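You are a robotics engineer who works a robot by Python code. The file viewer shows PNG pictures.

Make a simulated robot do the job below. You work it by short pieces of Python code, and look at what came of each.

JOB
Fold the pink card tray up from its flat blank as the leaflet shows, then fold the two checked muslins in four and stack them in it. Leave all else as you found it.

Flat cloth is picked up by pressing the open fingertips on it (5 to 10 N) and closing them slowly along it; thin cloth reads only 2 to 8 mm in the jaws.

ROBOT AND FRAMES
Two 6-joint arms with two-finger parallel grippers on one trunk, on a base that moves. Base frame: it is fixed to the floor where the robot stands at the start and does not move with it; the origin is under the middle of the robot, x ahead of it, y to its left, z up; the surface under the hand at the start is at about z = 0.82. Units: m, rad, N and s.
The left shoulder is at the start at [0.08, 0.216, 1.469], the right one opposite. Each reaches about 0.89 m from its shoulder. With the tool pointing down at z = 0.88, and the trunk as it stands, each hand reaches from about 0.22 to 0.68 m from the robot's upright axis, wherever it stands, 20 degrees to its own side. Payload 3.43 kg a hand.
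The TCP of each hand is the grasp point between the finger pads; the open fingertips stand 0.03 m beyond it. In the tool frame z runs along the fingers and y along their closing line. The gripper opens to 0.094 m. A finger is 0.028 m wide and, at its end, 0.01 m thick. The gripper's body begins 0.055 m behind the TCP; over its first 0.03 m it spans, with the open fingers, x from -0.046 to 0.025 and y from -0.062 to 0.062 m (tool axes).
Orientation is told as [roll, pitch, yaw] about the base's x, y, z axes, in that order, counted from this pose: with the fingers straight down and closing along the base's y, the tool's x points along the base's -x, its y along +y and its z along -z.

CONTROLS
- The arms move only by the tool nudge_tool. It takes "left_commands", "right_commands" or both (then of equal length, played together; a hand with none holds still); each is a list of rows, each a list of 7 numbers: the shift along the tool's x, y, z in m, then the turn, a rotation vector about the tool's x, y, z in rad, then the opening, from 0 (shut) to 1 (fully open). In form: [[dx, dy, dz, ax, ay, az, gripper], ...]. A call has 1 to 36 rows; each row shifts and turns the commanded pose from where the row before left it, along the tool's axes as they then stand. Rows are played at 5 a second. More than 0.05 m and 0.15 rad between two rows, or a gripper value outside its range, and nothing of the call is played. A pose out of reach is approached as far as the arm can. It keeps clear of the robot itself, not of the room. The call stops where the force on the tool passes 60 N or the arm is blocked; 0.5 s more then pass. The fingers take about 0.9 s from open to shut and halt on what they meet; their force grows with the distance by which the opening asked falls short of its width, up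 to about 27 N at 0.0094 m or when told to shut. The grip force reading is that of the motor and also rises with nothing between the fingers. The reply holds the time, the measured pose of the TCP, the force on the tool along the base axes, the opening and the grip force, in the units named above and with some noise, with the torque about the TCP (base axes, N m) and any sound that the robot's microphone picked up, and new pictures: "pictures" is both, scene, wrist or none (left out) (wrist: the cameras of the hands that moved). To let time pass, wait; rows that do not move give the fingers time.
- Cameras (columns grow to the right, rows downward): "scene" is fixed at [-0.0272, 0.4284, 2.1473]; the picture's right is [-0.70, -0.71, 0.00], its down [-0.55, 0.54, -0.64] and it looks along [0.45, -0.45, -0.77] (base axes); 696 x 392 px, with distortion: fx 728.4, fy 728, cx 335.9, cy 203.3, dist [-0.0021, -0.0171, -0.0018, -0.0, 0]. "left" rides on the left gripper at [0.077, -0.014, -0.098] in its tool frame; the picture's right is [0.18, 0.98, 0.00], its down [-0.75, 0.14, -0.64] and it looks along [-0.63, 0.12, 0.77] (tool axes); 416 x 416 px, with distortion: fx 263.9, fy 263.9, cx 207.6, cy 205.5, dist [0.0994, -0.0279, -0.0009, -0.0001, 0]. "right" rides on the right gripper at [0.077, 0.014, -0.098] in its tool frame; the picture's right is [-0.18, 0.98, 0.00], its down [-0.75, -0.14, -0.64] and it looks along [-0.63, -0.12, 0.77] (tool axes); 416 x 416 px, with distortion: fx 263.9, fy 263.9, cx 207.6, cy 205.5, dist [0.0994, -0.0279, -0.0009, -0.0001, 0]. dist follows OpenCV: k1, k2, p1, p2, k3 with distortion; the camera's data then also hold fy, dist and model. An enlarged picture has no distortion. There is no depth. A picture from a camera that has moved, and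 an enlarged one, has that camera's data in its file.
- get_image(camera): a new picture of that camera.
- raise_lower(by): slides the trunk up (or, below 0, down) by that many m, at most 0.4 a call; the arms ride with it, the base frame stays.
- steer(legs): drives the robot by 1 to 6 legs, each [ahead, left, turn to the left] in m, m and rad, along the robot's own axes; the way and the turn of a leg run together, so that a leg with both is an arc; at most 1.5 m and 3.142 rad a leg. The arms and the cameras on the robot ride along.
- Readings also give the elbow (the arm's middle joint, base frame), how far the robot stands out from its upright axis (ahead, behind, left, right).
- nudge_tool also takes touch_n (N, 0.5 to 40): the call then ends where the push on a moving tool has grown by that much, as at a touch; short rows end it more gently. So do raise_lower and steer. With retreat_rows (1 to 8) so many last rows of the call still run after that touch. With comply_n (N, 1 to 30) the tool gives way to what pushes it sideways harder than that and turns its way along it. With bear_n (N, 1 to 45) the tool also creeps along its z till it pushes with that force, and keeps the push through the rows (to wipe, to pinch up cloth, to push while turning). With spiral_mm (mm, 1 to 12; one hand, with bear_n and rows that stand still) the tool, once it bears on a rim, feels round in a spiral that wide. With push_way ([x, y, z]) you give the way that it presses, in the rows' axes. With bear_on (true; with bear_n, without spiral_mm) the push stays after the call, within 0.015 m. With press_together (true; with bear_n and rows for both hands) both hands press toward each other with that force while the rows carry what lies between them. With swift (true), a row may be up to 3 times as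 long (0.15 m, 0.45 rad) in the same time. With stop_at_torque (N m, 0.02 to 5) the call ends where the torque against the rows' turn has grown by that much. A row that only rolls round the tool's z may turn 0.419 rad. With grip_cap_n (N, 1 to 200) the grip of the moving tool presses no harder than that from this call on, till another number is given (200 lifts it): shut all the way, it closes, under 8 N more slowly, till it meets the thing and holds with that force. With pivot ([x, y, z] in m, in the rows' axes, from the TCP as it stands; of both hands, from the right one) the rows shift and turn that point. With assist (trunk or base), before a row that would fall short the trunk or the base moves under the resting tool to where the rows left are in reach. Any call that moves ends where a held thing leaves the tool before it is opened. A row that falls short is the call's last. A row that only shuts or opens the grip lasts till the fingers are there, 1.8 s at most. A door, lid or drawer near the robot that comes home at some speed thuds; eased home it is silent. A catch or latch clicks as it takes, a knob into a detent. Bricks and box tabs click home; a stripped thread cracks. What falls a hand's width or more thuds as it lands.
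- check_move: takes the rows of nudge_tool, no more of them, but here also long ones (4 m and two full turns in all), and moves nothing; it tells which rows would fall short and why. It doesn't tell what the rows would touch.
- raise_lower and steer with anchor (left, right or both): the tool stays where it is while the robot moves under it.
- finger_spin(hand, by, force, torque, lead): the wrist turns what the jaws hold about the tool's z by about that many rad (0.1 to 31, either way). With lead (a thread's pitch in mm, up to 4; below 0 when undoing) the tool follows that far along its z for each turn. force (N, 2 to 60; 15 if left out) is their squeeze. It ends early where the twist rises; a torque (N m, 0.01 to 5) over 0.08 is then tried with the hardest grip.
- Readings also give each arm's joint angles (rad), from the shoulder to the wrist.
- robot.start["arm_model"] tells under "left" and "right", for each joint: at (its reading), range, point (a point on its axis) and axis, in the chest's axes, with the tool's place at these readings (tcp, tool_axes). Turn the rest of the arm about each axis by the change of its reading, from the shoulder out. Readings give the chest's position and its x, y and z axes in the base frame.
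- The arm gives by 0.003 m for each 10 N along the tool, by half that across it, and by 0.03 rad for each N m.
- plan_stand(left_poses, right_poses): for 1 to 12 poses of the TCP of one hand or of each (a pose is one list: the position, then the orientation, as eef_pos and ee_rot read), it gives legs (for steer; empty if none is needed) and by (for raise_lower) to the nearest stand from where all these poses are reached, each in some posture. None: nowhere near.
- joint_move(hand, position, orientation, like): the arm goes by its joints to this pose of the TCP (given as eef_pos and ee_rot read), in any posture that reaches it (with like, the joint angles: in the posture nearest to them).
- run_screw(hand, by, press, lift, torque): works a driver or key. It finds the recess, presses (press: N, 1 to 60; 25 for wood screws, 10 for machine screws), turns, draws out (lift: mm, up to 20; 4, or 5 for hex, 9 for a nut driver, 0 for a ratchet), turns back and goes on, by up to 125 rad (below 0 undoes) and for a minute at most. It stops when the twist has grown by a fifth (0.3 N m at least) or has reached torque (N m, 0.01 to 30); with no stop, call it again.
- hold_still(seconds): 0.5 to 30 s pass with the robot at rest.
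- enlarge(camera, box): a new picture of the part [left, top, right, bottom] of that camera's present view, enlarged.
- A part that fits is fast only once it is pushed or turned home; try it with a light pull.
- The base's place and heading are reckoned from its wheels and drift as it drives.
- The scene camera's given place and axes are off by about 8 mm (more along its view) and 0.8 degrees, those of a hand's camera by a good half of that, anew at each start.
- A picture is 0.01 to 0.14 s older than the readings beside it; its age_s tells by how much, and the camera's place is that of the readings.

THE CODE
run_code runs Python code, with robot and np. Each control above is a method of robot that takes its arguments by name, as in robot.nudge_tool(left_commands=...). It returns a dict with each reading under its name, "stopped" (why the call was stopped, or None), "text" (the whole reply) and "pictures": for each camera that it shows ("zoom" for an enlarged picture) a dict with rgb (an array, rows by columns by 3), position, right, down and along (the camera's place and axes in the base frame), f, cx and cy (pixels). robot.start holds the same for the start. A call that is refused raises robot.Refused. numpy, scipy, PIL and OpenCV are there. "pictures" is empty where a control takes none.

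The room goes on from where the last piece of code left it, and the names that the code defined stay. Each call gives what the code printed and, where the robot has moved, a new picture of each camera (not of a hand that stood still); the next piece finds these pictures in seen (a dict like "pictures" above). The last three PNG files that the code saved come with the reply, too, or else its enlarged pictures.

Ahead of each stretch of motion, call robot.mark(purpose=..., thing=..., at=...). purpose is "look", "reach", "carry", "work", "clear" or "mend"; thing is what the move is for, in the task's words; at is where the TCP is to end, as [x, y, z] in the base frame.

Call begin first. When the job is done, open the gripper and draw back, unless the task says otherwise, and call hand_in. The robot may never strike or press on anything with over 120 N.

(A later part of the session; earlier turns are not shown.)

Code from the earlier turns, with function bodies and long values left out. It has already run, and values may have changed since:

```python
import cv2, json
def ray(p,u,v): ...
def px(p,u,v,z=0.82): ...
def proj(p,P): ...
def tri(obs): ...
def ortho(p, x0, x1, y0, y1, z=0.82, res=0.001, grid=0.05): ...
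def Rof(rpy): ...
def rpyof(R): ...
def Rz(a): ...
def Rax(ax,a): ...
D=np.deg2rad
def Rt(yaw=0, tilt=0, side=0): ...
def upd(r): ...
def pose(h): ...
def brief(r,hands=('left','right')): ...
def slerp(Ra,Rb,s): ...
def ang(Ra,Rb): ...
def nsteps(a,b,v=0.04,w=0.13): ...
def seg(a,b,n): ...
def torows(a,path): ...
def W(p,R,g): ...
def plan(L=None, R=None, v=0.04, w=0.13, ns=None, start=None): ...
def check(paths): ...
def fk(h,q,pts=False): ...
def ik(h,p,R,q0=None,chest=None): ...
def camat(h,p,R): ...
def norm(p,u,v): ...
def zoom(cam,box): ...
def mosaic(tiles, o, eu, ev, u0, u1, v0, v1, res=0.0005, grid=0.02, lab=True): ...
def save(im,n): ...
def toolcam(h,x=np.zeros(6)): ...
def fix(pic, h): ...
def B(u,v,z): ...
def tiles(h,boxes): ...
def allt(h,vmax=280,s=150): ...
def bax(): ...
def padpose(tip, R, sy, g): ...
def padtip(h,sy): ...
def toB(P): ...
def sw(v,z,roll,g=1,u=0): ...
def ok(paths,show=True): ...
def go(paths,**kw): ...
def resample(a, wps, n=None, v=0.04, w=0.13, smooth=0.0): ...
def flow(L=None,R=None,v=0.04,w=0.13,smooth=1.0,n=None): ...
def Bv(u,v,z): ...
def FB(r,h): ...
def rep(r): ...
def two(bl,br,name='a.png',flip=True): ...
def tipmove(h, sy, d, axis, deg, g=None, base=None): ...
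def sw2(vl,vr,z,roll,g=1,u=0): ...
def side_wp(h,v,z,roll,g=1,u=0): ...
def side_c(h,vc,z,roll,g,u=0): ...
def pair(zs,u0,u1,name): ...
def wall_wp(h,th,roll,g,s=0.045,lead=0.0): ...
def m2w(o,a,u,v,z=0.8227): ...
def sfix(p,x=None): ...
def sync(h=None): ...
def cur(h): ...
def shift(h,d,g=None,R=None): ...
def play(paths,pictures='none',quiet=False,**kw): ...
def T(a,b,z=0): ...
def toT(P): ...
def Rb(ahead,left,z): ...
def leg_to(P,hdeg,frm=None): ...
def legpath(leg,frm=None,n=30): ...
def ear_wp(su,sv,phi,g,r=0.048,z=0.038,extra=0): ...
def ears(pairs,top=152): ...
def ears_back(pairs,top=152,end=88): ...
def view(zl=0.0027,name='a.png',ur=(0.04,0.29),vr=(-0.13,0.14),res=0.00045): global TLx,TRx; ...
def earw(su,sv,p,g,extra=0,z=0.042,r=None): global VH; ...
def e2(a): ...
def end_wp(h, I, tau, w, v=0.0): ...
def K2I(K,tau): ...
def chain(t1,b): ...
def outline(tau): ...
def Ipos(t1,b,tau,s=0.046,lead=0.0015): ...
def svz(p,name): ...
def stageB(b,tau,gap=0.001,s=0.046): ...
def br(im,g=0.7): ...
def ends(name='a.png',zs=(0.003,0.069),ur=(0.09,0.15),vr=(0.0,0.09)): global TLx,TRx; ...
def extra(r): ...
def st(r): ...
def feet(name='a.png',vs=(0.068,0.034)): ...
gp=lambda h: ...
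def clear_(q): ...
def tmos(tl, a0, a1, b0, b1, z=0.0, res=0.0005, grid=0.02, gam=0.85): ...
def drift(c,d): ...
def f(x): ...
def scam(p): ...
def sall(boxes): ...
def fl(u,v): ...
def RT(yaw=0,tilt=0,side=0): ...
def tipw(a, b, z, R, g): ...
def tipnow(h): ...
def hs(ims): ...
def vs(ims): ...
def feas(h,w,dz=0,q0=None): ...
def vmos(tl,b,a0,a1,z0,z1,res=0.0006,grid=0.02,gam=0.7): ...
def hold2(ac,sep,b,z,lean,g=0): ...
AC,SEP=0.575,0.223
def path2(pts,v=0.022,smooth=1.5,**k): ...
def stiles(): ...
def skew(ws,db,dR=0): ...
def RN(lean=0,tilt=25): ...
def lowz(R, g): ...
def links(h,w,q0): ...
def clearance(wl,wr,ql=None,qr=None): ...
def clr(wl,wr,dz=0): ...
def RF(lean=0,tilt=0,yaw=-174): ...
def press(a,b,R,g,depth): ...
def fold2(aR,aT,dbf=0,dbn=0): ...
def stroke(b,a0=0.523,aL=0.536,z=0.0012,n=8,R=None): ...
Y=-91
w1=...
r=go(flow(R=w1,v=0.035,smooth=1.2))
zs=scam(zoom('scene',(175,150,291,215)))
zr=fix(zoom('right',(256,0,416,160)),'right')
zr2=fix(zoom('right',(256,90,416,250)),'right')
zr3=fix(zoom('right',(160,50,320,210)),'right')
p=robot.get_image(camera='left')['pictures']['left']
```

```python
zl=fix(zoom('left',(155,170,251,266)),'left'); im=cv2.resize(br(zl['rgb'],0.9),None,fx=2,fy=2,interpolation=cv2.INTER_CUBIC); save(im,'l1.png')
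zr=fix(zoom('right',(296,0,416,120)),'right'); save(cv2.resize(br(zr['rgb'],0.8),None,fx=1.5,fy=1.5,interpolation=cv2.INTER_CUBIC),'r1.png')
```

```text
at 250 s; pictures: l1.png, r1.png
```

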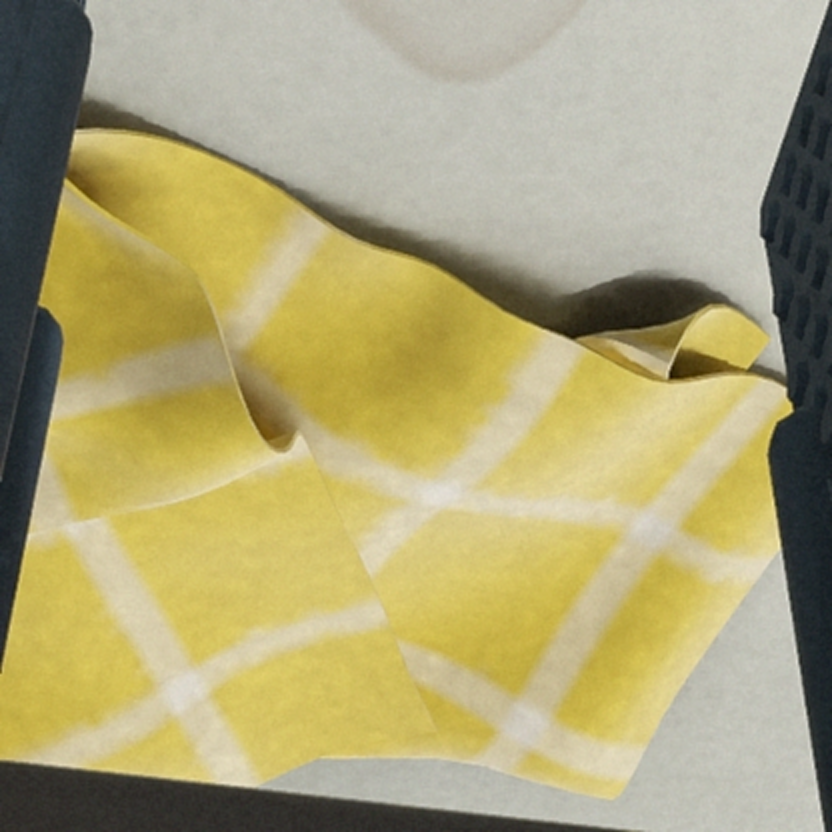

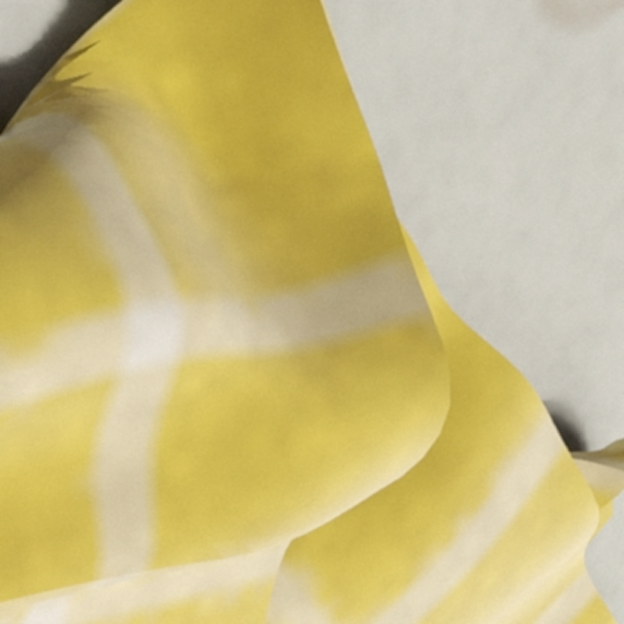

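```python
RL=RT(-60,0,0)
wl=tipw(0.506,0.22,0.05,RL,0.32)
print(feas('left',wl),clr(wl,cur('right')),clr(tipw(0.503,0.216,0.0,RL,0.32),cur('right')))
P=flow(L=[tipw(0.58,0.235,0.11,RT(-84,0,2),0.4),wl],v=0.035)
print(ok(P),[clr(w,cur('right'))[0] for w in P['left']])
```

```text
(array([-0.598 ,  0.5968,  0.    ,  0.8624, -0.    , -1.4593, -0.4498]), np.float64(1.5416652705099753e-12)) (0.044, 0.0, 0.86, -0.45) (0.047, 0.0, 0.52, -0.44)
True [0.113, 0.102, 0.092, 0.082, 0.073, 0.064, 0.056, 0.048, 0.044]
at 250 s; pictures: scene
```

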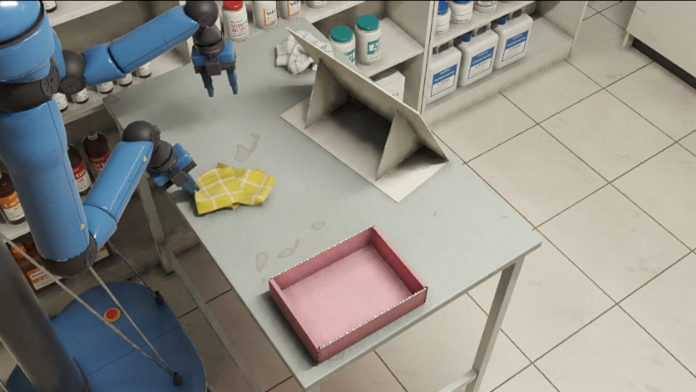

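```python
robot.mark(purpose='reach',thing='far corner of the yellow checked muslin',at=list(wl[0]))
r=go(P); extra(r); print(tipnow('left'))
tl=tiles('left',[(x,y,x+150,y+150) for x in (50,133,230) for y in (0,100)])
save(tmos(tl,0.42,0.62,0.10,0.28,z=0.005,res=0.0003,grid=0.01),'m.png')
zl=fix(zoom('left',(120,50,300,230)),'left'); save(cv2.resize(br(zl['rgb'],0.9),None,fx=2,fy=2,interpolation=cv2.INTER_CUBIC),'l1.png')
```

```text
t 252.5 stopped: None
  left p [ 0.9554 -0.2646  0.9009] rpy [  -0.1    0.3 -157.8] F [-0.1, -1.7, 0.9] open 0.0319 gf 0.0 q [-0.6   0.6   0.    0.86  0.   -1.47 -0.45]
  extra: []
[0.506  0.2197 0.0505]
at 252 s; pictures: scene, left, m.png, l1.png
```

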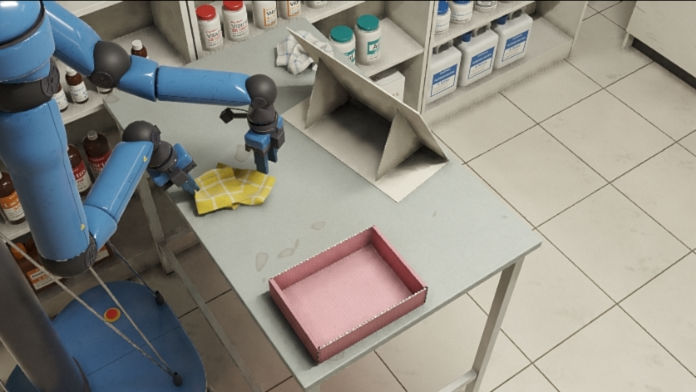

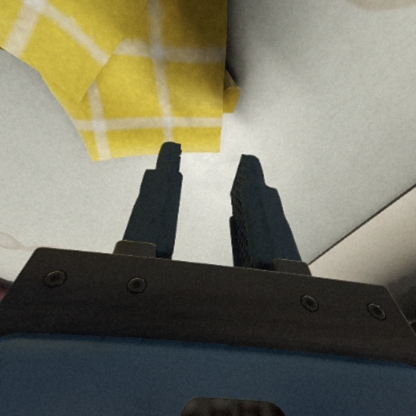

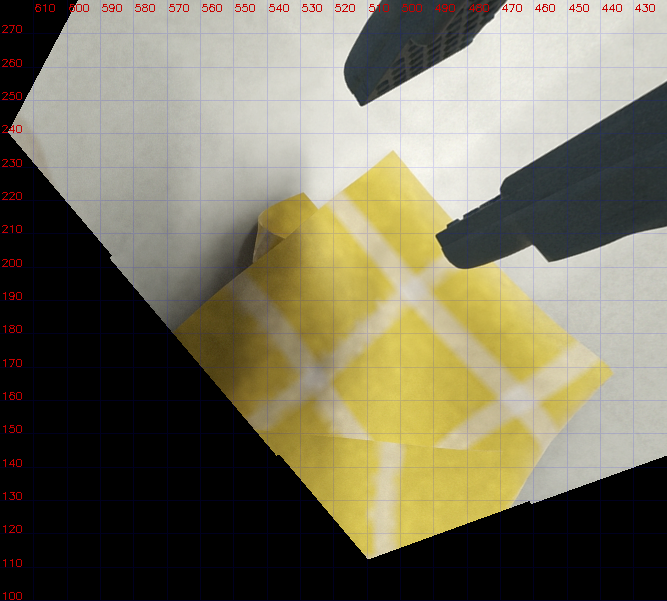

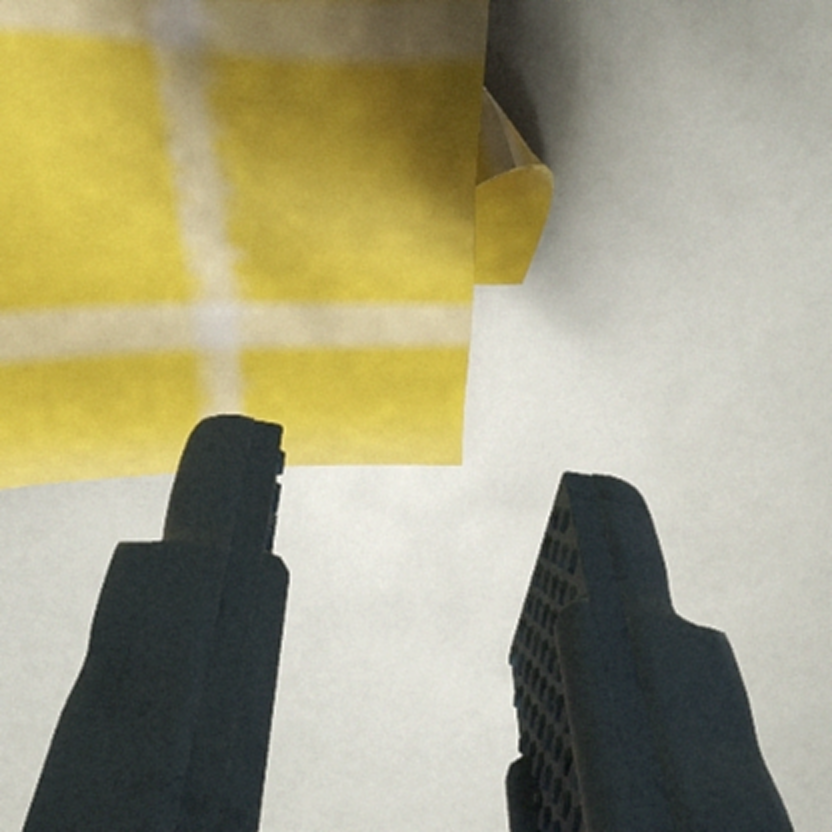

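```python
RL=RT(-52,0,-2); g=0.34
robot.mark(purpose='reach',thing='far corner of the yellow checked muslin',at=list(T(0.502,0.221,0.027)))
w0=tipw(0.502,0.221,0.012,RL,g); wp=press(0.502,0.221,RL,g,0.003)
r=go(plan(L=[w0,wp,wp],v=[0.025,0.006,0.01],ns=[2,3,1])); print(tipnow('left'))
wc=(wp[0],wp[1],0.0)
r=go(plan(L=[wc,wc],ns=[7,2])); extra(r); print(tipnow('left'))
```

```text
t 254.1 stopped: None
  left p [ 0.9516 -0.2658  0.851 ] rpy [  -2.     0.1 -149.8] F [2.0, 0.0, 6.1] open 0.0319 gf 0.1 q [-0.59  0.78  0.    0.36  0.04 -1.15 -0.33]
[0.5017 0.2207 0.0006]
t 257.5 stopped: None
  left p [ 0.9503 -0.2663  0.8512] rpy [  -2.2   -0.2 -149.9] F [-0.7, 1.0, 8.2] open 0.0016 gf 27.4 q [-0.59  0.78  0.    0.35  0.04 -1.14 -0.34]
  extra: []
[0.5003 0.2214 0.0008]
at 258 s; pictures: scene, left
```

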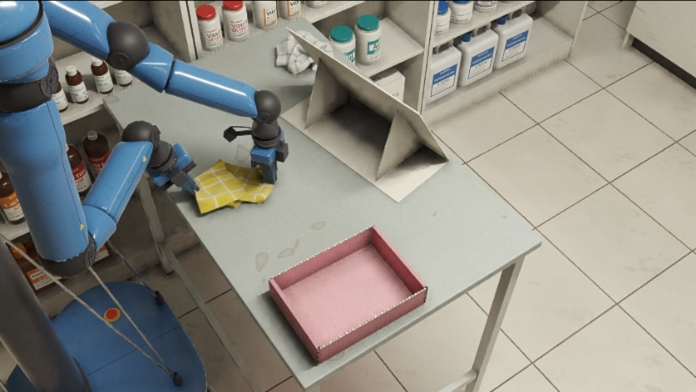

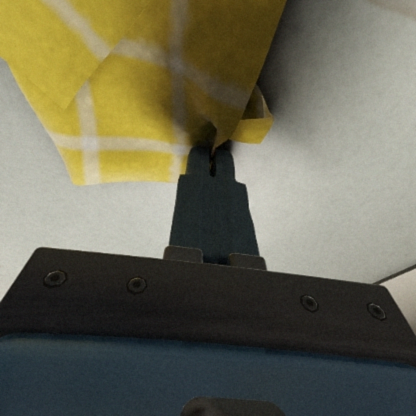

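```python
wl=[tipw(0.503,0.226,0.012,RT(-50,0,0),0),tipw(0.55,0.27,0.035,RT(-27,0,0),0),tipw(0.65,0.275,0.04,RT(12,0,0),0),tipw(0.73,0.215,0.04,RT(55,0,0),0)]
P0=plan(L=wl[:1],v=0.005)
robot.mark(purpose='mend',thing='yellow checked muslin, opening it out',at=list(wl[-1][0]))
P={'left':P0['left']+resample(wl[0],wl[1:],None,0.03,0.14,1.0)}
print([clr(w,cur('right'))[0] for w in P['left'][::2]])
r=go(P); extra(r); print(tipnow('left'))
zs=scam(zoom('scene',(150,110,310,230))); save(br(zs['rgb'],0.8),'s1.png')
save(tmos([zs],0.40,0.78,0.0,0.34,z=0.01,res=0.0006),'m.png')
```

```text
[0.065, 0.058, 0.067, 0.088, 0.09, 0.098, 0.118, 0.116, 0.12]
t 261.6 stopped: None
  left p [ 1.1785 -0.2901  0.8906] rpy [  0.2  -0.1 -42.9] F [-0.3, -1.1, 0.8] open 0.0016 gf 26.4 q [-0.18  0.28  0.    1.34 -0.   -1.62  1.14]
  extra: []
[0.7305 0.2147 0.0402]
at 262 s; pictures: scene, left, s1.png, m.png
```

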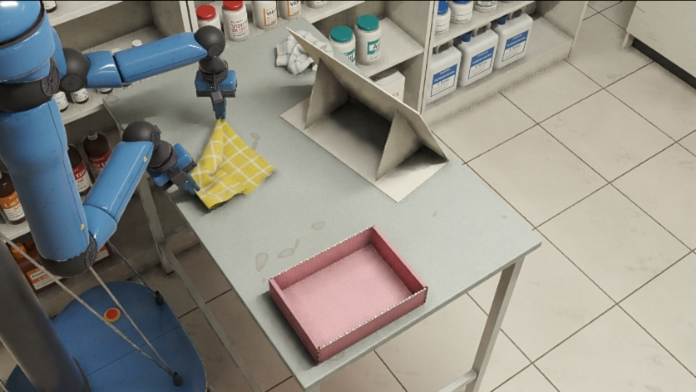

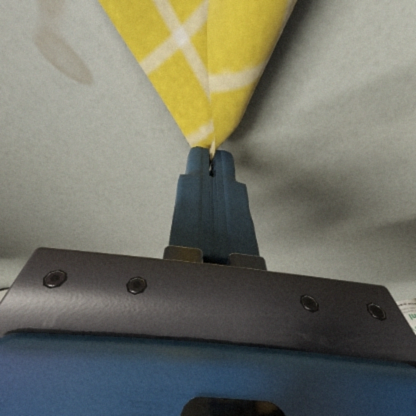

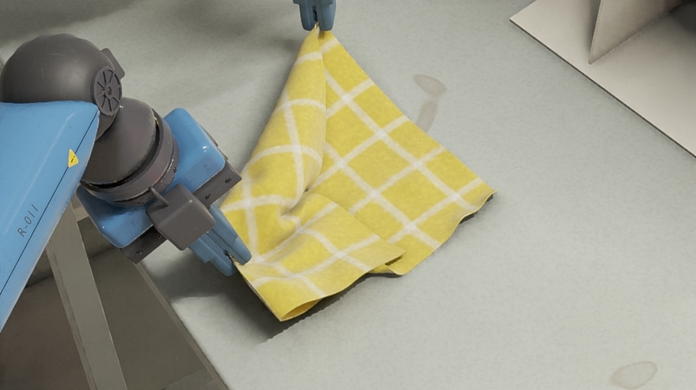

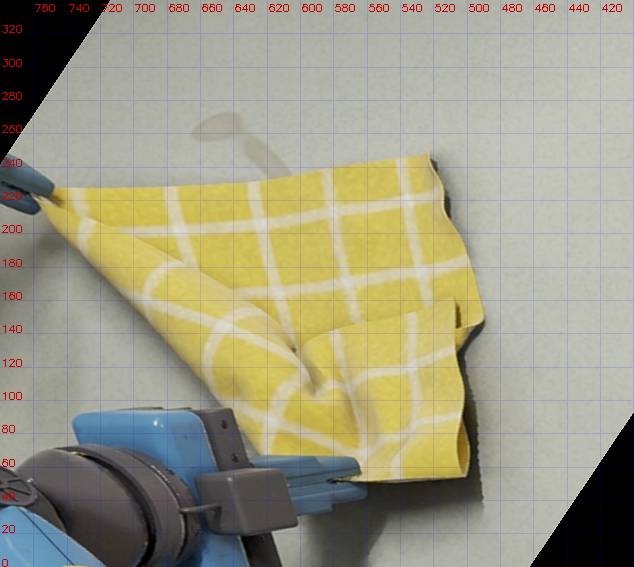

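```python
RR=RT(-83,0,-2)
a0,b0,z0=tipnow('right')
wr=[tipw(a0,b0,z0,RT(Y,0,22),0.34),tipw(a0-0.003,b0-0.012,z0+0.045,RT(Y,0,18),0.36),tipw(0.54,0.14,0.085,RT(-87,0,8),0.36),tipw(0.533,0.235,0.05,RR,0.36)]
wl=tipw(0.735,0.215,0.03,RT(10,0,-8),0)
Pr=seg(cur('right'),wr[0],3)+[wr[0]]+resample(wr[0],wr[1:],None,0.035,0.13,1.0)
Pl=[cur('left')]*4+seg(cur('left'),wl,len(Pr)-4)
print([clr(x,y)[0] for x,y in zip(Pl[::2],Pr[::2])],clr(Pl[-1],Pr[-1]))
if min(clr(x,y)[0] for x,y in zip(Pl[::2],Pr[::2]))>0.012:
    robot.mark(purpose='reach',thing='second corner of the yellow checked muslin',at=list(wr[-1][0]))
    r=go({'left':Pl,'right':Pr}); extra(r); print(tipnow('right'))
    tl=tiles('right',[(x,y,x+150,y+150) for x in (50,133,230) for y in (0,100)])
    save(tmos(tl,0.45,0.65,0.14,0.30,z=0.003,res=0.0003,grid=0.01),'m.png')
    zs=scam(zoom('scene',(160,110,320,230))); save(br(zs['rgb'],0.8),'s1.png')
```

```text
[0.122, 0.124, 0.115, 0.068, 0.043, 0.061] (0.058, 0.043, 1.32, -2.94)
t 265.4 stopped: None
  left p [ 1.1879 -0.2919  0.8802] rpy [ -8.3   0.  -87.7] F [-0.2, -0.7, 1.1] open 0.0016 gf 27.0 q [-0.1   0.25  0.    1.34  0.14 -1.55  0.28]
  right p [ 0.9811 -0.2816  0.9012] rpy [ -2.1   0.  179.5] F [-2.1, -0.4, -0.5] open 0.0349 gf 0.0 q [-0.31  0.41  0.    1.18  0.01 -1.62  1.76]
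  extra: []
[0.5335 0.2321 0.0508]
at 266 s; pictures: scene, right, left, m.png, s1.png
```

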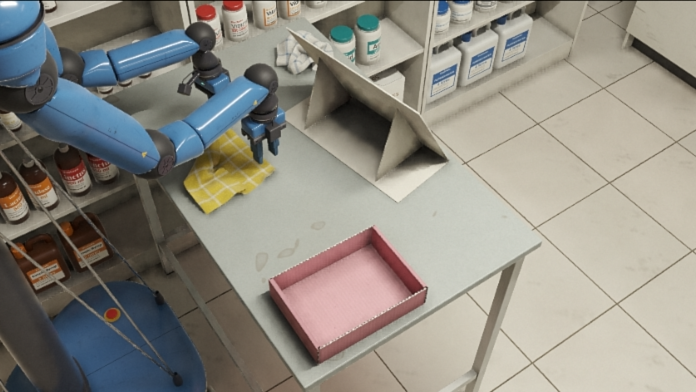

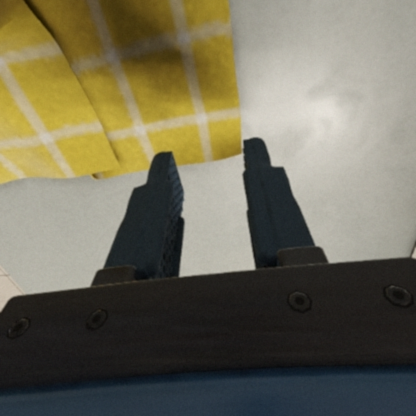

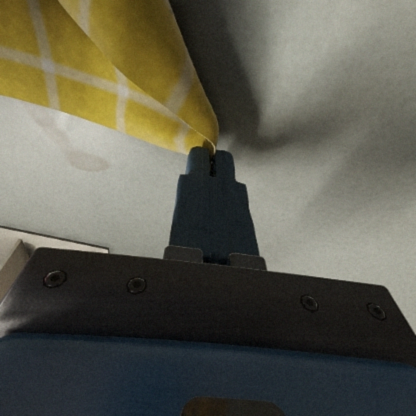

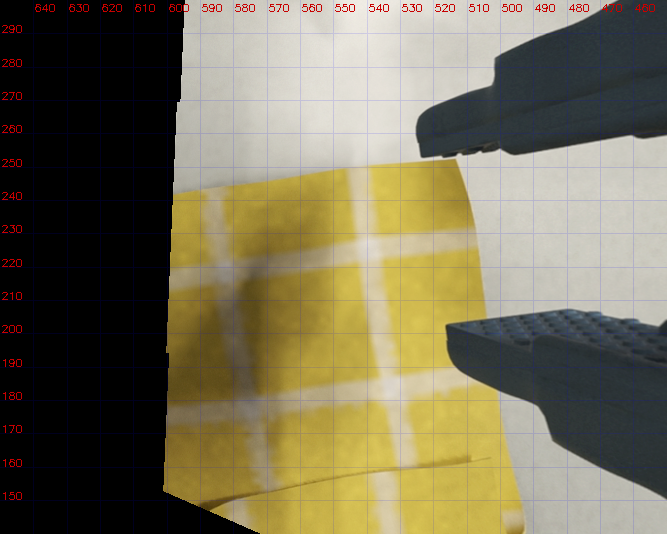

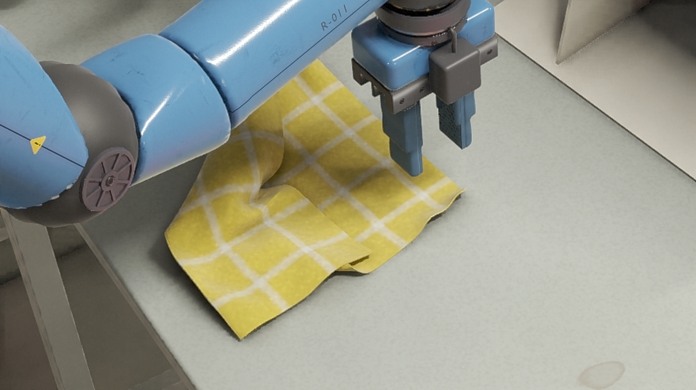

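```python
def pinch(h,a,b,R,g,depth=0.003,zpre=0.012,n=7,pin=0):
    # pin: +1/-1 keeps the finger on the tool's +y/-y side in its place while the jaws shut
    K='L' if h=='left' else 'R'
    w0=tipw(a,b,zpre+lowz(R,g),R,g); wp=press(a,b,R,g,depth)
    r=go(plan(**{K:[w0,wp,wp]},v=[0.025,0.006,0.01],ns=[2,3,1]),quiet=True); print('pressed',r[h+'_ft_force'],tipnow(h))
    y=R[:,1].copy(); y[2]=0
    wc=(wp[0]+pin*0.047*g*y,wp[1],0.0)
    r=go(plan(**{K:[wc,wc]},ns=[n,2])); extra(r); print(tipnow(h)); return r
RR=RT(-84,0,-2)
robot.mark(purpose='reach',thing='second corner of the yellow checked muslin',at=list(T(0.527,0.238,0.027)))
r=pinch('right',0.527,0.238,RR,0.36)
def hold3(b,z,lean,g=0,ac=0.575,sep=0.207,side=-15):
    return tipw(ac+sep/2,b,z,Rax(T(1,0)-T(0,0),D(-lean))@RT(0,0,side),g),tipw(ac-sep/2,b,z,RT(-90,0,lean),g)
print(np.round(hold3(0.3,0.3,35)[0][1][:,2],2),np.round(hold3(0.3,0.3,35)[1][1][:,2],2))
for b,z,l in [(0.28,0.15,18),(0.335,0.312,35),(0.24,0.29,35),(0.15,0.245,35),(0.07,0.18,32),(0.01,0.11,28),(0.07,0.125,18),(0.14,0.112,6),(0.195,0.072,-6),(0.222,0.013,-15)]:
    wl,wr=hold3(b,z,l); ql,el=feas('left',wl); qr,er=feas('right',wr); print(b,z,np.round(ql,2),round(el,4),np.round(qr,2),round(er,4),clearance(wl,wr,ql,qr)[0].round(3))
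```

```text
pressed [-2.9, 2.9, 7.7] [0.5274 0.2348 0.0006]
t 271.5 stopped: None
  right p [ 0.975  -0.2846  0.8512] rpy [ -2.2   0.1 178.6] F [0.3, -0.1, 5.0] open 0.0022 gf 26.8 q [-0.3   0.45  0.    0.95  0.01 -1.44  1.76]
  extra: []
[0.528  0.2358 0.0008]
[-0.33 -0.51 -0.79] [-0.08 -0.57 -0.82]
0.28 0.15 [-0.17  0.28  0.    1.62  0.21 -1.55  0.16] 0.0 [-0.2   0.28  0.    1.64 -0.06 -1.61  1.76] 0.0 0.068
0.335 0.312 [-0.17  0.41  0.    1.87  0.16 -1.64  0.15] 0.0 [-0.2   0.42  0.    1.89 -0.12 -1.7   1.72] 0.0 0.068
0.24 0.29 [-0.21  0.16  0.    2.17  0.14 -1.68  0.19] 0.0 [-0.26  0.17  0.    2.18 -0.15 -1.76  1.76] 0.0 0.068
0.15 0.245 [-0.29 -0.14  0.    2.35  0.09 -1.55  0.23] 0.0 [-0.35 -0.13  0.    2.36 -0.2  -1.65  1.85] 0.0 0.068
0.07 0.18 [-0.39 -0.42  0.    2.37  0.05 -1.34  0.31] 0.0 [-0.47 -0.4   0.    2.38 -0.24 -1.47  2.  ] 0.0 0.068
0.01 0.11 [-0.5  -0.57  0.    2.26  0.01 -1.13  0.43] 0.0 [-0.6  -0.56  0.    2.27 -0.28 -1.31  2.19] 0.0 0.068
0.07 0.125 [-0.31 -0.3   0.    2.18  0.16 -1.51  0.29] 0.0 [-0.37 -0.28  0.    2.19 -0.11 -1.62  1.92] 0.0 0.068
0.14 0.112 [-0.21  0.01  0.    1.87  0.24 -1.72  0.25] 0.0 [-0.25  0.03  0.    1.88 -0.03 -1.81  1.82] 0.0 0.068
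0.195 0.072 [-0.16  0.28  0.    1.4   0.28 -1.74  0.22] 0.0 [-0.2   0.29  0.    1.41  0.02 -1.81  1.77] 0.0 0.068
0.222 0.013 [-0.14  0.54  0.    0.78  0.3  -1.55  0.14] 0.0 [-0.17  0.55  0.    0.8   0.04 -1.61  1.74] 0.0 0.068
at 272 s; pictures: scene, right
```

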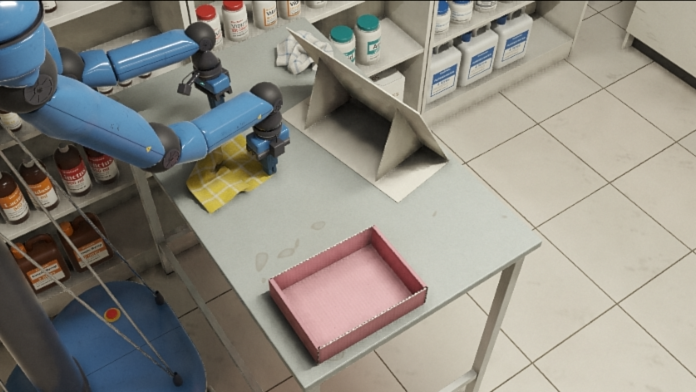

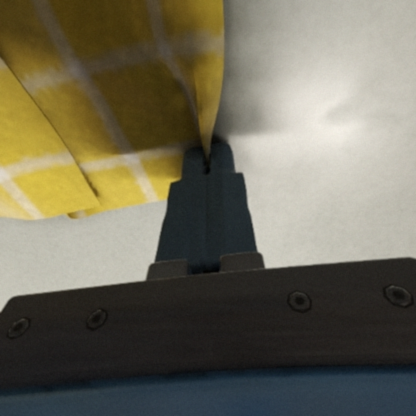

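```python
SEP3=0.209
def path3(pts,v=0.03,smooth=1.3,pre=None,**k):
    ws=[hold3(p[0],p[1],p[2],0,p[3] if len(p)>3 else AC,SEP3) for p in pts]
    return flow(L=[w[0] for w in ws],R=[w[1] for w in ws],v=v,smooth=smooth,**k)
robot.mark(purpose='mend',thing='yellow checked muslin, hanging it open by two corners',at=list(hold3(0.335,0.312,35)[1][0]))
w0=tipw(0.528,0.238,0.012,RT(-85,0,0),0)
ws=[hold3(0.25,0.09,10,0,0.615,SEP3),hold3(0.29,0.21,24,0,0.59,SEP3),hold3(0.33,0.315,35,0,0.575,SEP3)]
n=14
P={'left':[cur('left')]*3+resample(cur('left'),[w[0] for w in ws],n,0.03,0.13,1.2),'right':seg(cur('right'),w0,3)+resample(w0,[w[1] for w in ws],n,0.03,0.13,1.2)}
tp=lambda w:w[0]+w[1][:,2]*0.03
print([round(np.linalg.norm(tp(x)-tp(y)),3) for x,y in zip(P['left'],P['right'])])
r=go(P); extra(r)
zs=scam(zoom('scene',(170,40,390,220))); save(br(zs['rgb'],0.8),'s1.png')
```

```text
[np.float64(0.211), np.float64(0.21), np.float64(0.209), np.float64(0.208), np.float64(0.208), np.float64(0.207), np.float64(0.207), np.float64(0.208), np.float64(0.208), np.float64(0.208), np.float64(0.208), np.float64(0.208), np.float64(0.208), np.float64(0.209), np.float64(0.209), np.float64(0.209), np.float64(0.209)]
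t 275.5 stopped: None
  left p [ 1.1223 -0.3826  1.1599] rpy [-15.1 -34.9 -97.8] F [0.4, -1.8, 1.2] open 0.0016 gf 26.8 q [-0.17  0.4   0.    1.9   0.17 -1.66  0.15]
  right p [ 0.9078 -0.3506  1.1608] rpy [ 34.8   0.1 172.7] F [-1.2, 0.7, 0.2] open 0.0022 gf 26.9 q [-0.2   0.41  0.    1.92 -0.11 -1.73  1.72]
  extra: []
at 276 s; pictures: scene, right, left, s1.png
```

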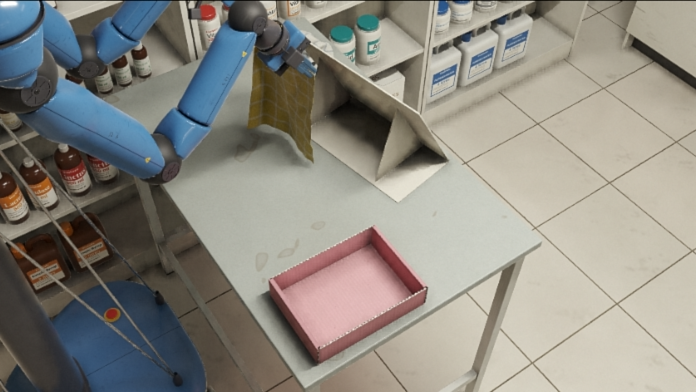

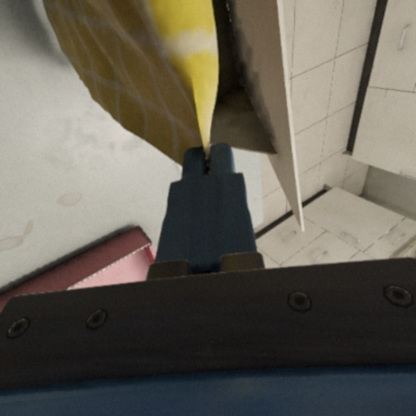

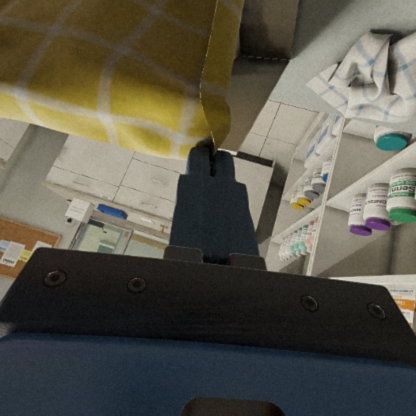

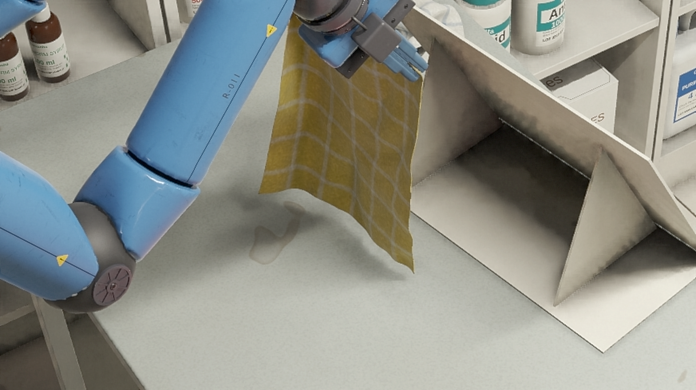

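```python
for nm,(u,v) in dict(l=(260,193),m=(310,192),m2=(360,235),r=(413,272)).items():
    print(nm,[np.round(toT(px(zs,u,v,T(0,0,zz)[2])),3).tolist() for zz in (0.0,0.02,0.04)])
WZ1=fix(zoom('left',(296,20,416,140)),'left'); save(cv2.resize(br(WZ1['rgb'],0.7),None,fx=2,fy=2,interpolation=cv2.INTER_CUBIC),'l1.png')
save(tmos([WZ1],0.72,1.02,0.38,0.70,z=0.0,res=0.0004,gam=0.7),'m.png')
```

```text
l [[0.703, 0.246, 0.0], [0.684, 0.238, 0.02], [0.665, 0.23, 0.04]]
m [[0.671, 0.297, 0.0], [0.652, 0.288, 0.02], [0.634, 0.279, 0.04]]
m2 [[0.576, 0.309, 0.0], [0.559, 0.3, 0.02], [0.542, 0.291, 0.04]]
r [[0.492, 0.329, 0.0], [0.477, 0.319, 0.02], [0.461, 0.31, 0.04]]
at 278 s; pictures: l1.png, m.png
```

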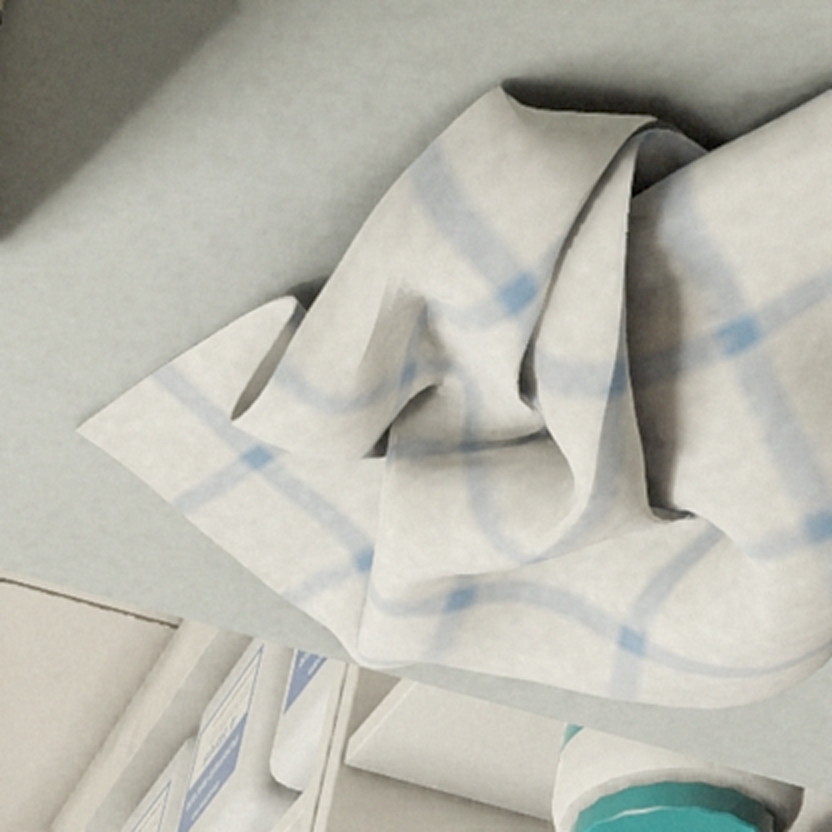

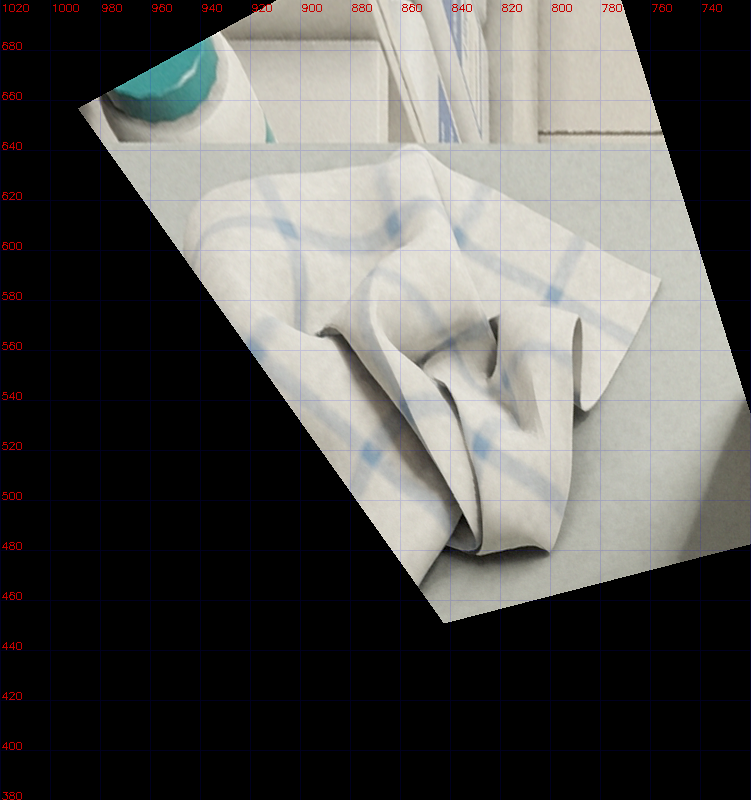

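```python
EA=T(1,0)-T(0,0); EB=T(0,1)-T(0,0)
def RH(yaw,lean,inw=0): return Rax(EA,D(-lean))@Rax(EB,D(inw))@RT(yaw,0,0)   # inw>0: fingers toward +a
def hold4(b,z,lean,yl,g=0,ac=0.575,sep=0.209,inw=-15):
    return tipw(ac+sep/2,b,z,RH(yl,lean,inw),g),tipw(ac-sep/2,b,z,RT(-90,0,lean),g)
print(ang(RH(0,35,-15),cur('left')[1]))
wl,wr=hold4(0.335,0.315,35,-75,inw=-22)
robot.mark(purpose='work',thing='yellow checked muslin, laying it flat',at=list(wl[0]))
r=go(flow(L=[wl],R=[wr],w=0.14)); extra(r)
zs=scam(zoom('scene',(170,40,390,220))); save(br(zs['rgb'],0.8),'s1.png')
```

```text
3.846405486087305e-17
t 280.4 stopped: None
  left p [ 1.1242 -0.3884  1.1577] rpy [ 32.2 -26.8 171.9] F [-3.0, -0.1, 4.0] open 0.0016 gf 27.1 q [-0.1   0.4   0.    1.86  0.34 -1.62 -1.21]
  right p [ 0.9086 -0.3563  1.1593] rpy [ 34.8   0.3 172.8] F [2.6, 0.5, 0.8] open 0.002 gf 27.4 q [-0.2   0.42  0.    1.9  -0.11 -1.72  1.72]
  extra: []
at 281 s; pictures: scene, right, left, s1.png
```

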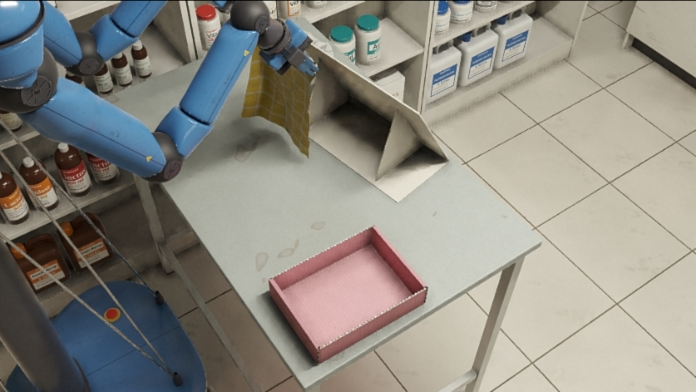

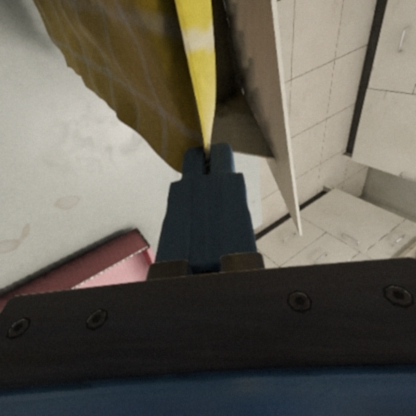

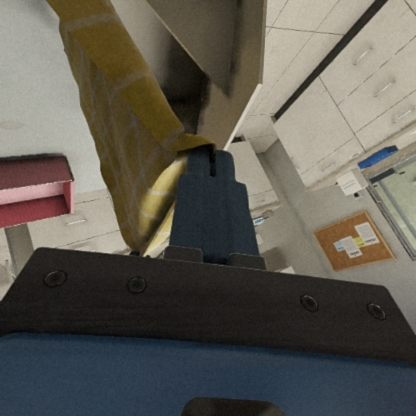

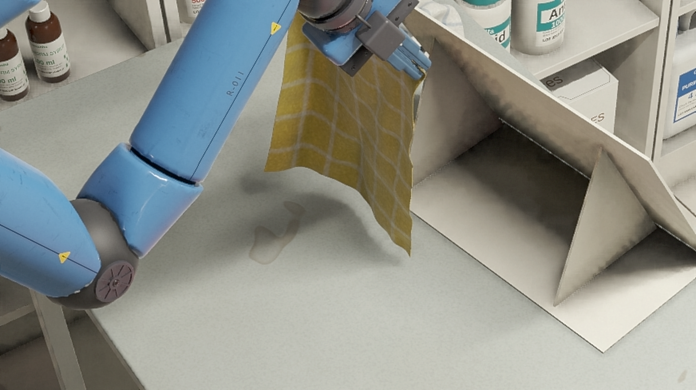

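```python
pts=[(0.24,0.294,35,-75),(0.15,0.25,35,-75),(0.07,0.183,32,-70),(0.01,0.11,28,-62)]
ws=[hold4(b,z,l,y,inw=-20,sep=0.207) for b,z,l,y in pts]
robot.mark(purpose='work',thing='yellow checked muslin, laying it flat',at=list(ws[-1][1][0]))
r=go(flow(L=[w[0] for w in ws],R=[w[1] for w in ws],v=0.04,smooth=1.3)); extra(r)
zs=scam(zoom('scene',(150,90,320,230))); save(br(zs['rgb'],0.8),'s1.png')
save(tmos([zs],0.40,0.78,0.0,0.34,z=0.002,res=0.0006),'m.png')
```

```text
t 283.7 stopped: None
  left p [ 1.1668 -0.0693  0.956 ] rpy [  18.6  -29.4 -170.5] F [-1.4, 0.3, 1.1] open 0.0016 gf 27.5 q [-0.36 -0.59  0.    2.25  0.19 -1.09 -0.86]
  right p [ 0.9514 -0.0354  0.9588] rpy [ 28.3   0.2 172.5] F [1.4, 1.6, -0.7] open 0.002 gf 26.6 q [-0.6  -0.57  0.    2.28 -0.28 -1.3   2.19]
  extra: []
at 284 s; pictures: scene, right, left, s1.png, m.png
```

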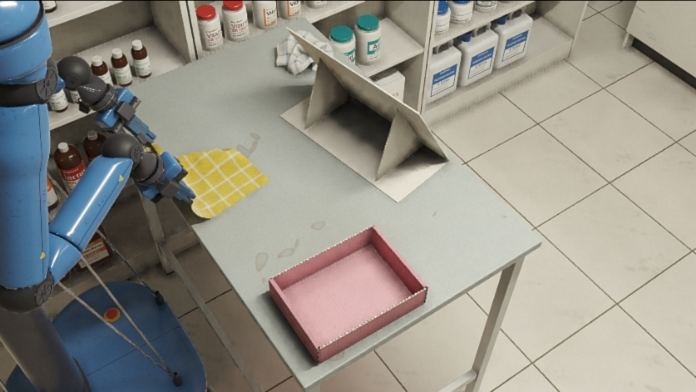

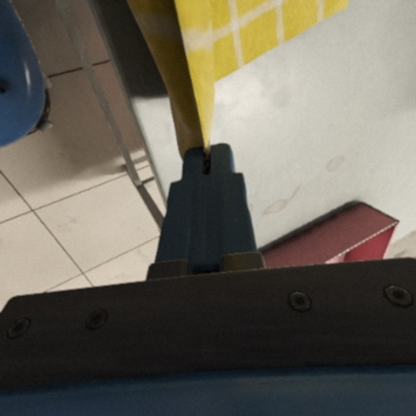

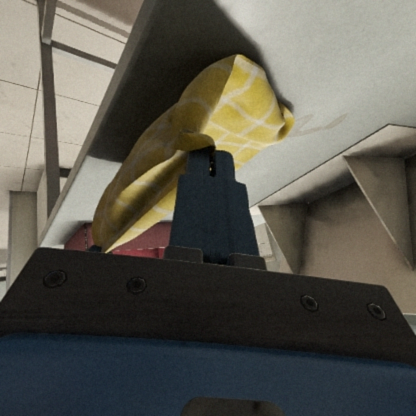

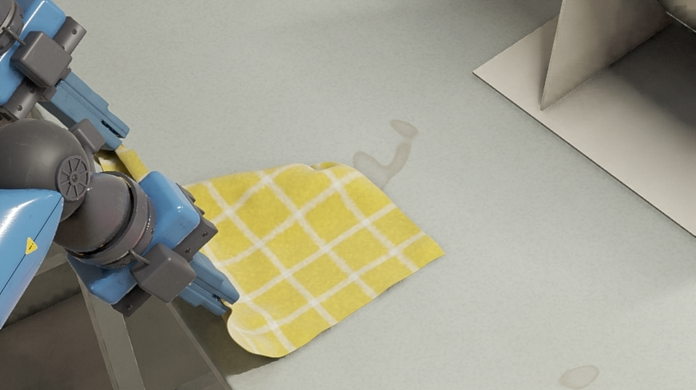

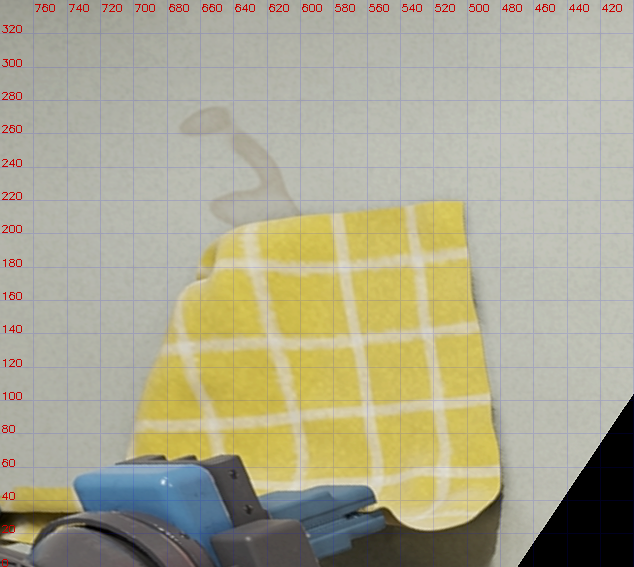

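```python
am=robot.start['arm_model']['left']; print([j['range'] for j in am['joints']] if 'joints' in am else am.keys())
for dz in (0,0.045):
  for b in (0.05,0.08,0.11,0.14):
    out=[]
    for l in (25,32,40,48):
        wl,wr=hold4(b,0.312,l,-30,inw=-15); ql,el=feas('left',wl,dz); qr,er=feas('right',wr,dz)
        out.append((l,round(max(el,er),3),round(ql[3],2),round(qr[3],2),round(ql[5],2),round(qr[5],2)))
    print(dz,b,[tuple(float(x) for x in o) for o in out])
```

```text
dict_keys(['at', 'range', 'point', 'axis', 'slides', 'tcp', 'tool_axes'])
0 0.05 [(25.0, 0.042, 2.57, 2.57, -2.01, -2.01), (32.0, 0.045, 2.57, 2.57, -1.84, -1.99), (40.0, 0.052, 2.57, 2.57, -1.53, -1.73), (48.0, 0.048, 2.57, 2.57, -1.22, -1.48)]
0 0.08 [(25.0, 0.029, 2.57, 2.57, -2.01, -2.01), (32.0, 0.024, 2.57, 2.57, -1.87, -1.99), (40.0, 0.033, 2.57, 2.57, -1.61, -1.75), (48.0, 0.033, 2.57, 2.57, -1.32, -1.5)]
0 0.11 [(25.0, 0.025, 2.51, 2.52, -2.01, -2.01), (32.0, 0.001, 2.56, 2.57, -1.89, -2.0), (40.0, 0.012, 2.57, 2.57, -1.66, -1.77), (48.0, 0.015, 2.57, 2.57, -1.4, -1.53)]
0 0.14 [(25.0, 0.023, 2.43, 2.43, -2.01, -2.01), (32.0, 0.0, 2.48, 2.49, -1.89, -1.98), (40.0, 0.0, 2.52, 2.53, -1.68, -1.78), (48.0, 0.0, 2.54, 2.55, -1.45, -1.55)]
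0.045 0.05 [(25.0, 0.011, 2.57, 2.57, -1.85, -1.98), (32.0, 0.019, 2.57, 2.57, -1.63, -1.78), (40.0, 0.02, 2.57, 2.57, -1.37, -1.55), (48.0, 0.013, 2.57, 2.57, -1.14, -1.35)]
0.045 0.08 [(25.0, 0.0, 2.52, 2.53, -1.87, -1.98), (32.0, 0.0, 2.56, 2.56, -1.69, -1.81), (40.0, 0.004, 2.57, 2.57, -1.46, -1.58), (48.0, 0.0, 2.56, 2.57, -1.21, -1.37)]
0.045 0.11 [(25.0, 0.0, 2.45, 2.45, -1.88, -1.98), (32.0, 0.0, 2.48, 2.49, -1.7, -1.81), (40.0, 0.0, 2.51, 2.52, -1.48, -1.6), (48.0, 0.0, 2.5, 2.51, -1.25, -1.37)]
0.045 0.14 [(25.0, 0.0, 2.36, 2.37, -1.87, -1.97), (32.0, 0.0, 2.41, 2.42, -1.71, -1.81), (40.0, 0.0, 2.44, 2.45, -1.5, -1.6), (48.0, 0.0, 2.44, 2.45, -1.27, -1.38)]
at 284 s; pictures: none, as the robot has not moved
```

```python
ws=[hold4(0.06,0.24,28,-45,inw=-17,sep=0.207),hold4(0.09,0.318,28,-25,inw=-15,sep=0.207)]
robot.mark(purpose='mend',thing='yellow checked muslin, lifting it to free the rolled corner',at=list(ws[-1][1][0]))
r=upd(robot.raise_lower(by=0.045)); sync(); print(r['chest position'],r['stopped'])
r=go(flow(L=[w[0] for w in ws],R=[w[1] for w in ws],v=0.035,smooth=1.0)); extra(r)
zs=scam(zoom('scene',(100,60,320,240))); save(br(zs['rgb'],0.7),'s1.png')
```

```text
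[1.1179, 0.249, 1.5012] None
t 286.7 stopped: None
  left p [ 1.1553 -0.148   1.1636] rpy [  -0.8  -30.8 -125.6] F [1.5, -2.8, -0.2] open 0.0016 gf 27.4 q [-0.32 -0.15  0.    2.52  0.1  -1.84 -0.11]
  right p [ 0.9409 -0.1179  1.1644] rpy [ 27.9  -0.2 172.4] F [-1.3, 0.6, 0.5] open 0.002 gf 27.2 q [-0.4  -0.14  0.    2.53 -0.2  -1.94  1.85]
  extra: []
at 287 s; pictures: scene, right, left, s1.png
```

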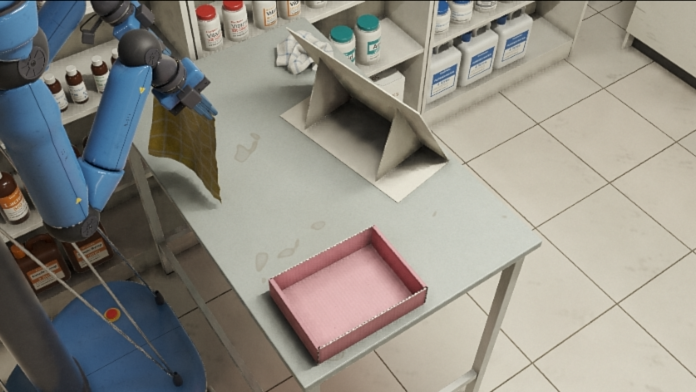

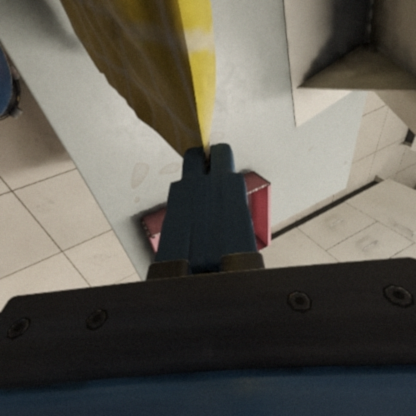

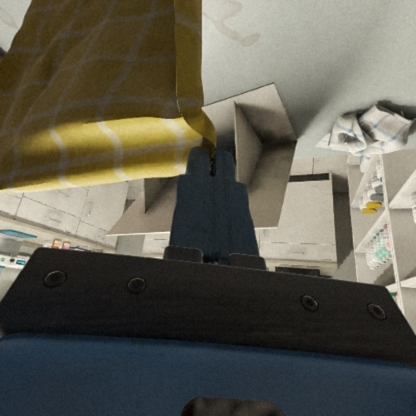

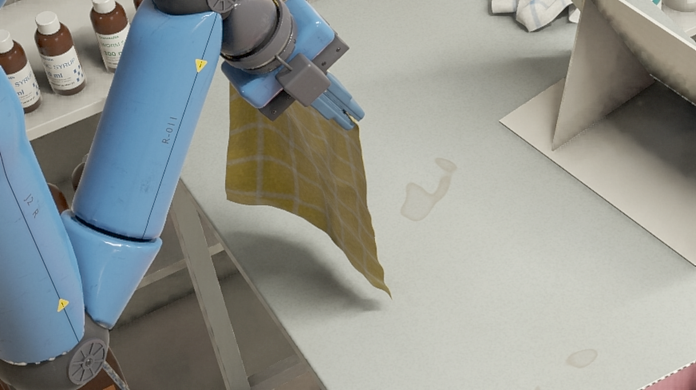

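```python
pts=[(0.175,0.298,27,-25),(0.255,0.25,24,-25),(0.32,0.185,20,-28),(0.358,0.122,16,-35)]
ws=[hold4(b,z,l,y,inw=-15,sep=0.207) for b,z,l,y in pts]
robot.mark(purpose='work',thing='yellow checked muslin, laying it flat',at=list(ws[-1][1][0]))
r=go(flow(L=[w[0] for w in ws],R=[w[1] for w in ws],v=0.045,smooth=1.0)); extra(r)
zs=scam(zoom('scene',(160,90,330,230))); save(br(zs['rgb'],0.8),'s1.png')
save(tmos([zs],0.40,0.78,0.05,0.40,z=0.002,res=0.0006),'m.png')
```

```text
t 290.7 stopped: None
  left p [ 1.1208 -0.4192  0.9673] rpy [  -3.2  -21.4 -133.7] F [-2.1, -0.3, 1.5] open 0.0016 gf 26.8 q [-0.13  0.53  0.    1.    0.24 -1.23 -0.55]
  right p [ 0.9044 -0.389   0.9687] rpy [ 15.6  -0.2 172.5] F [1.0, 0.7, 0.2] open 0.0022 gf 26.8 q [-0.17  0.53  0.    1.03 -0.05 -1.29  1.74]
  extra: []
at 291 s; pictures: scene, right, left, s1.png, m.png
```

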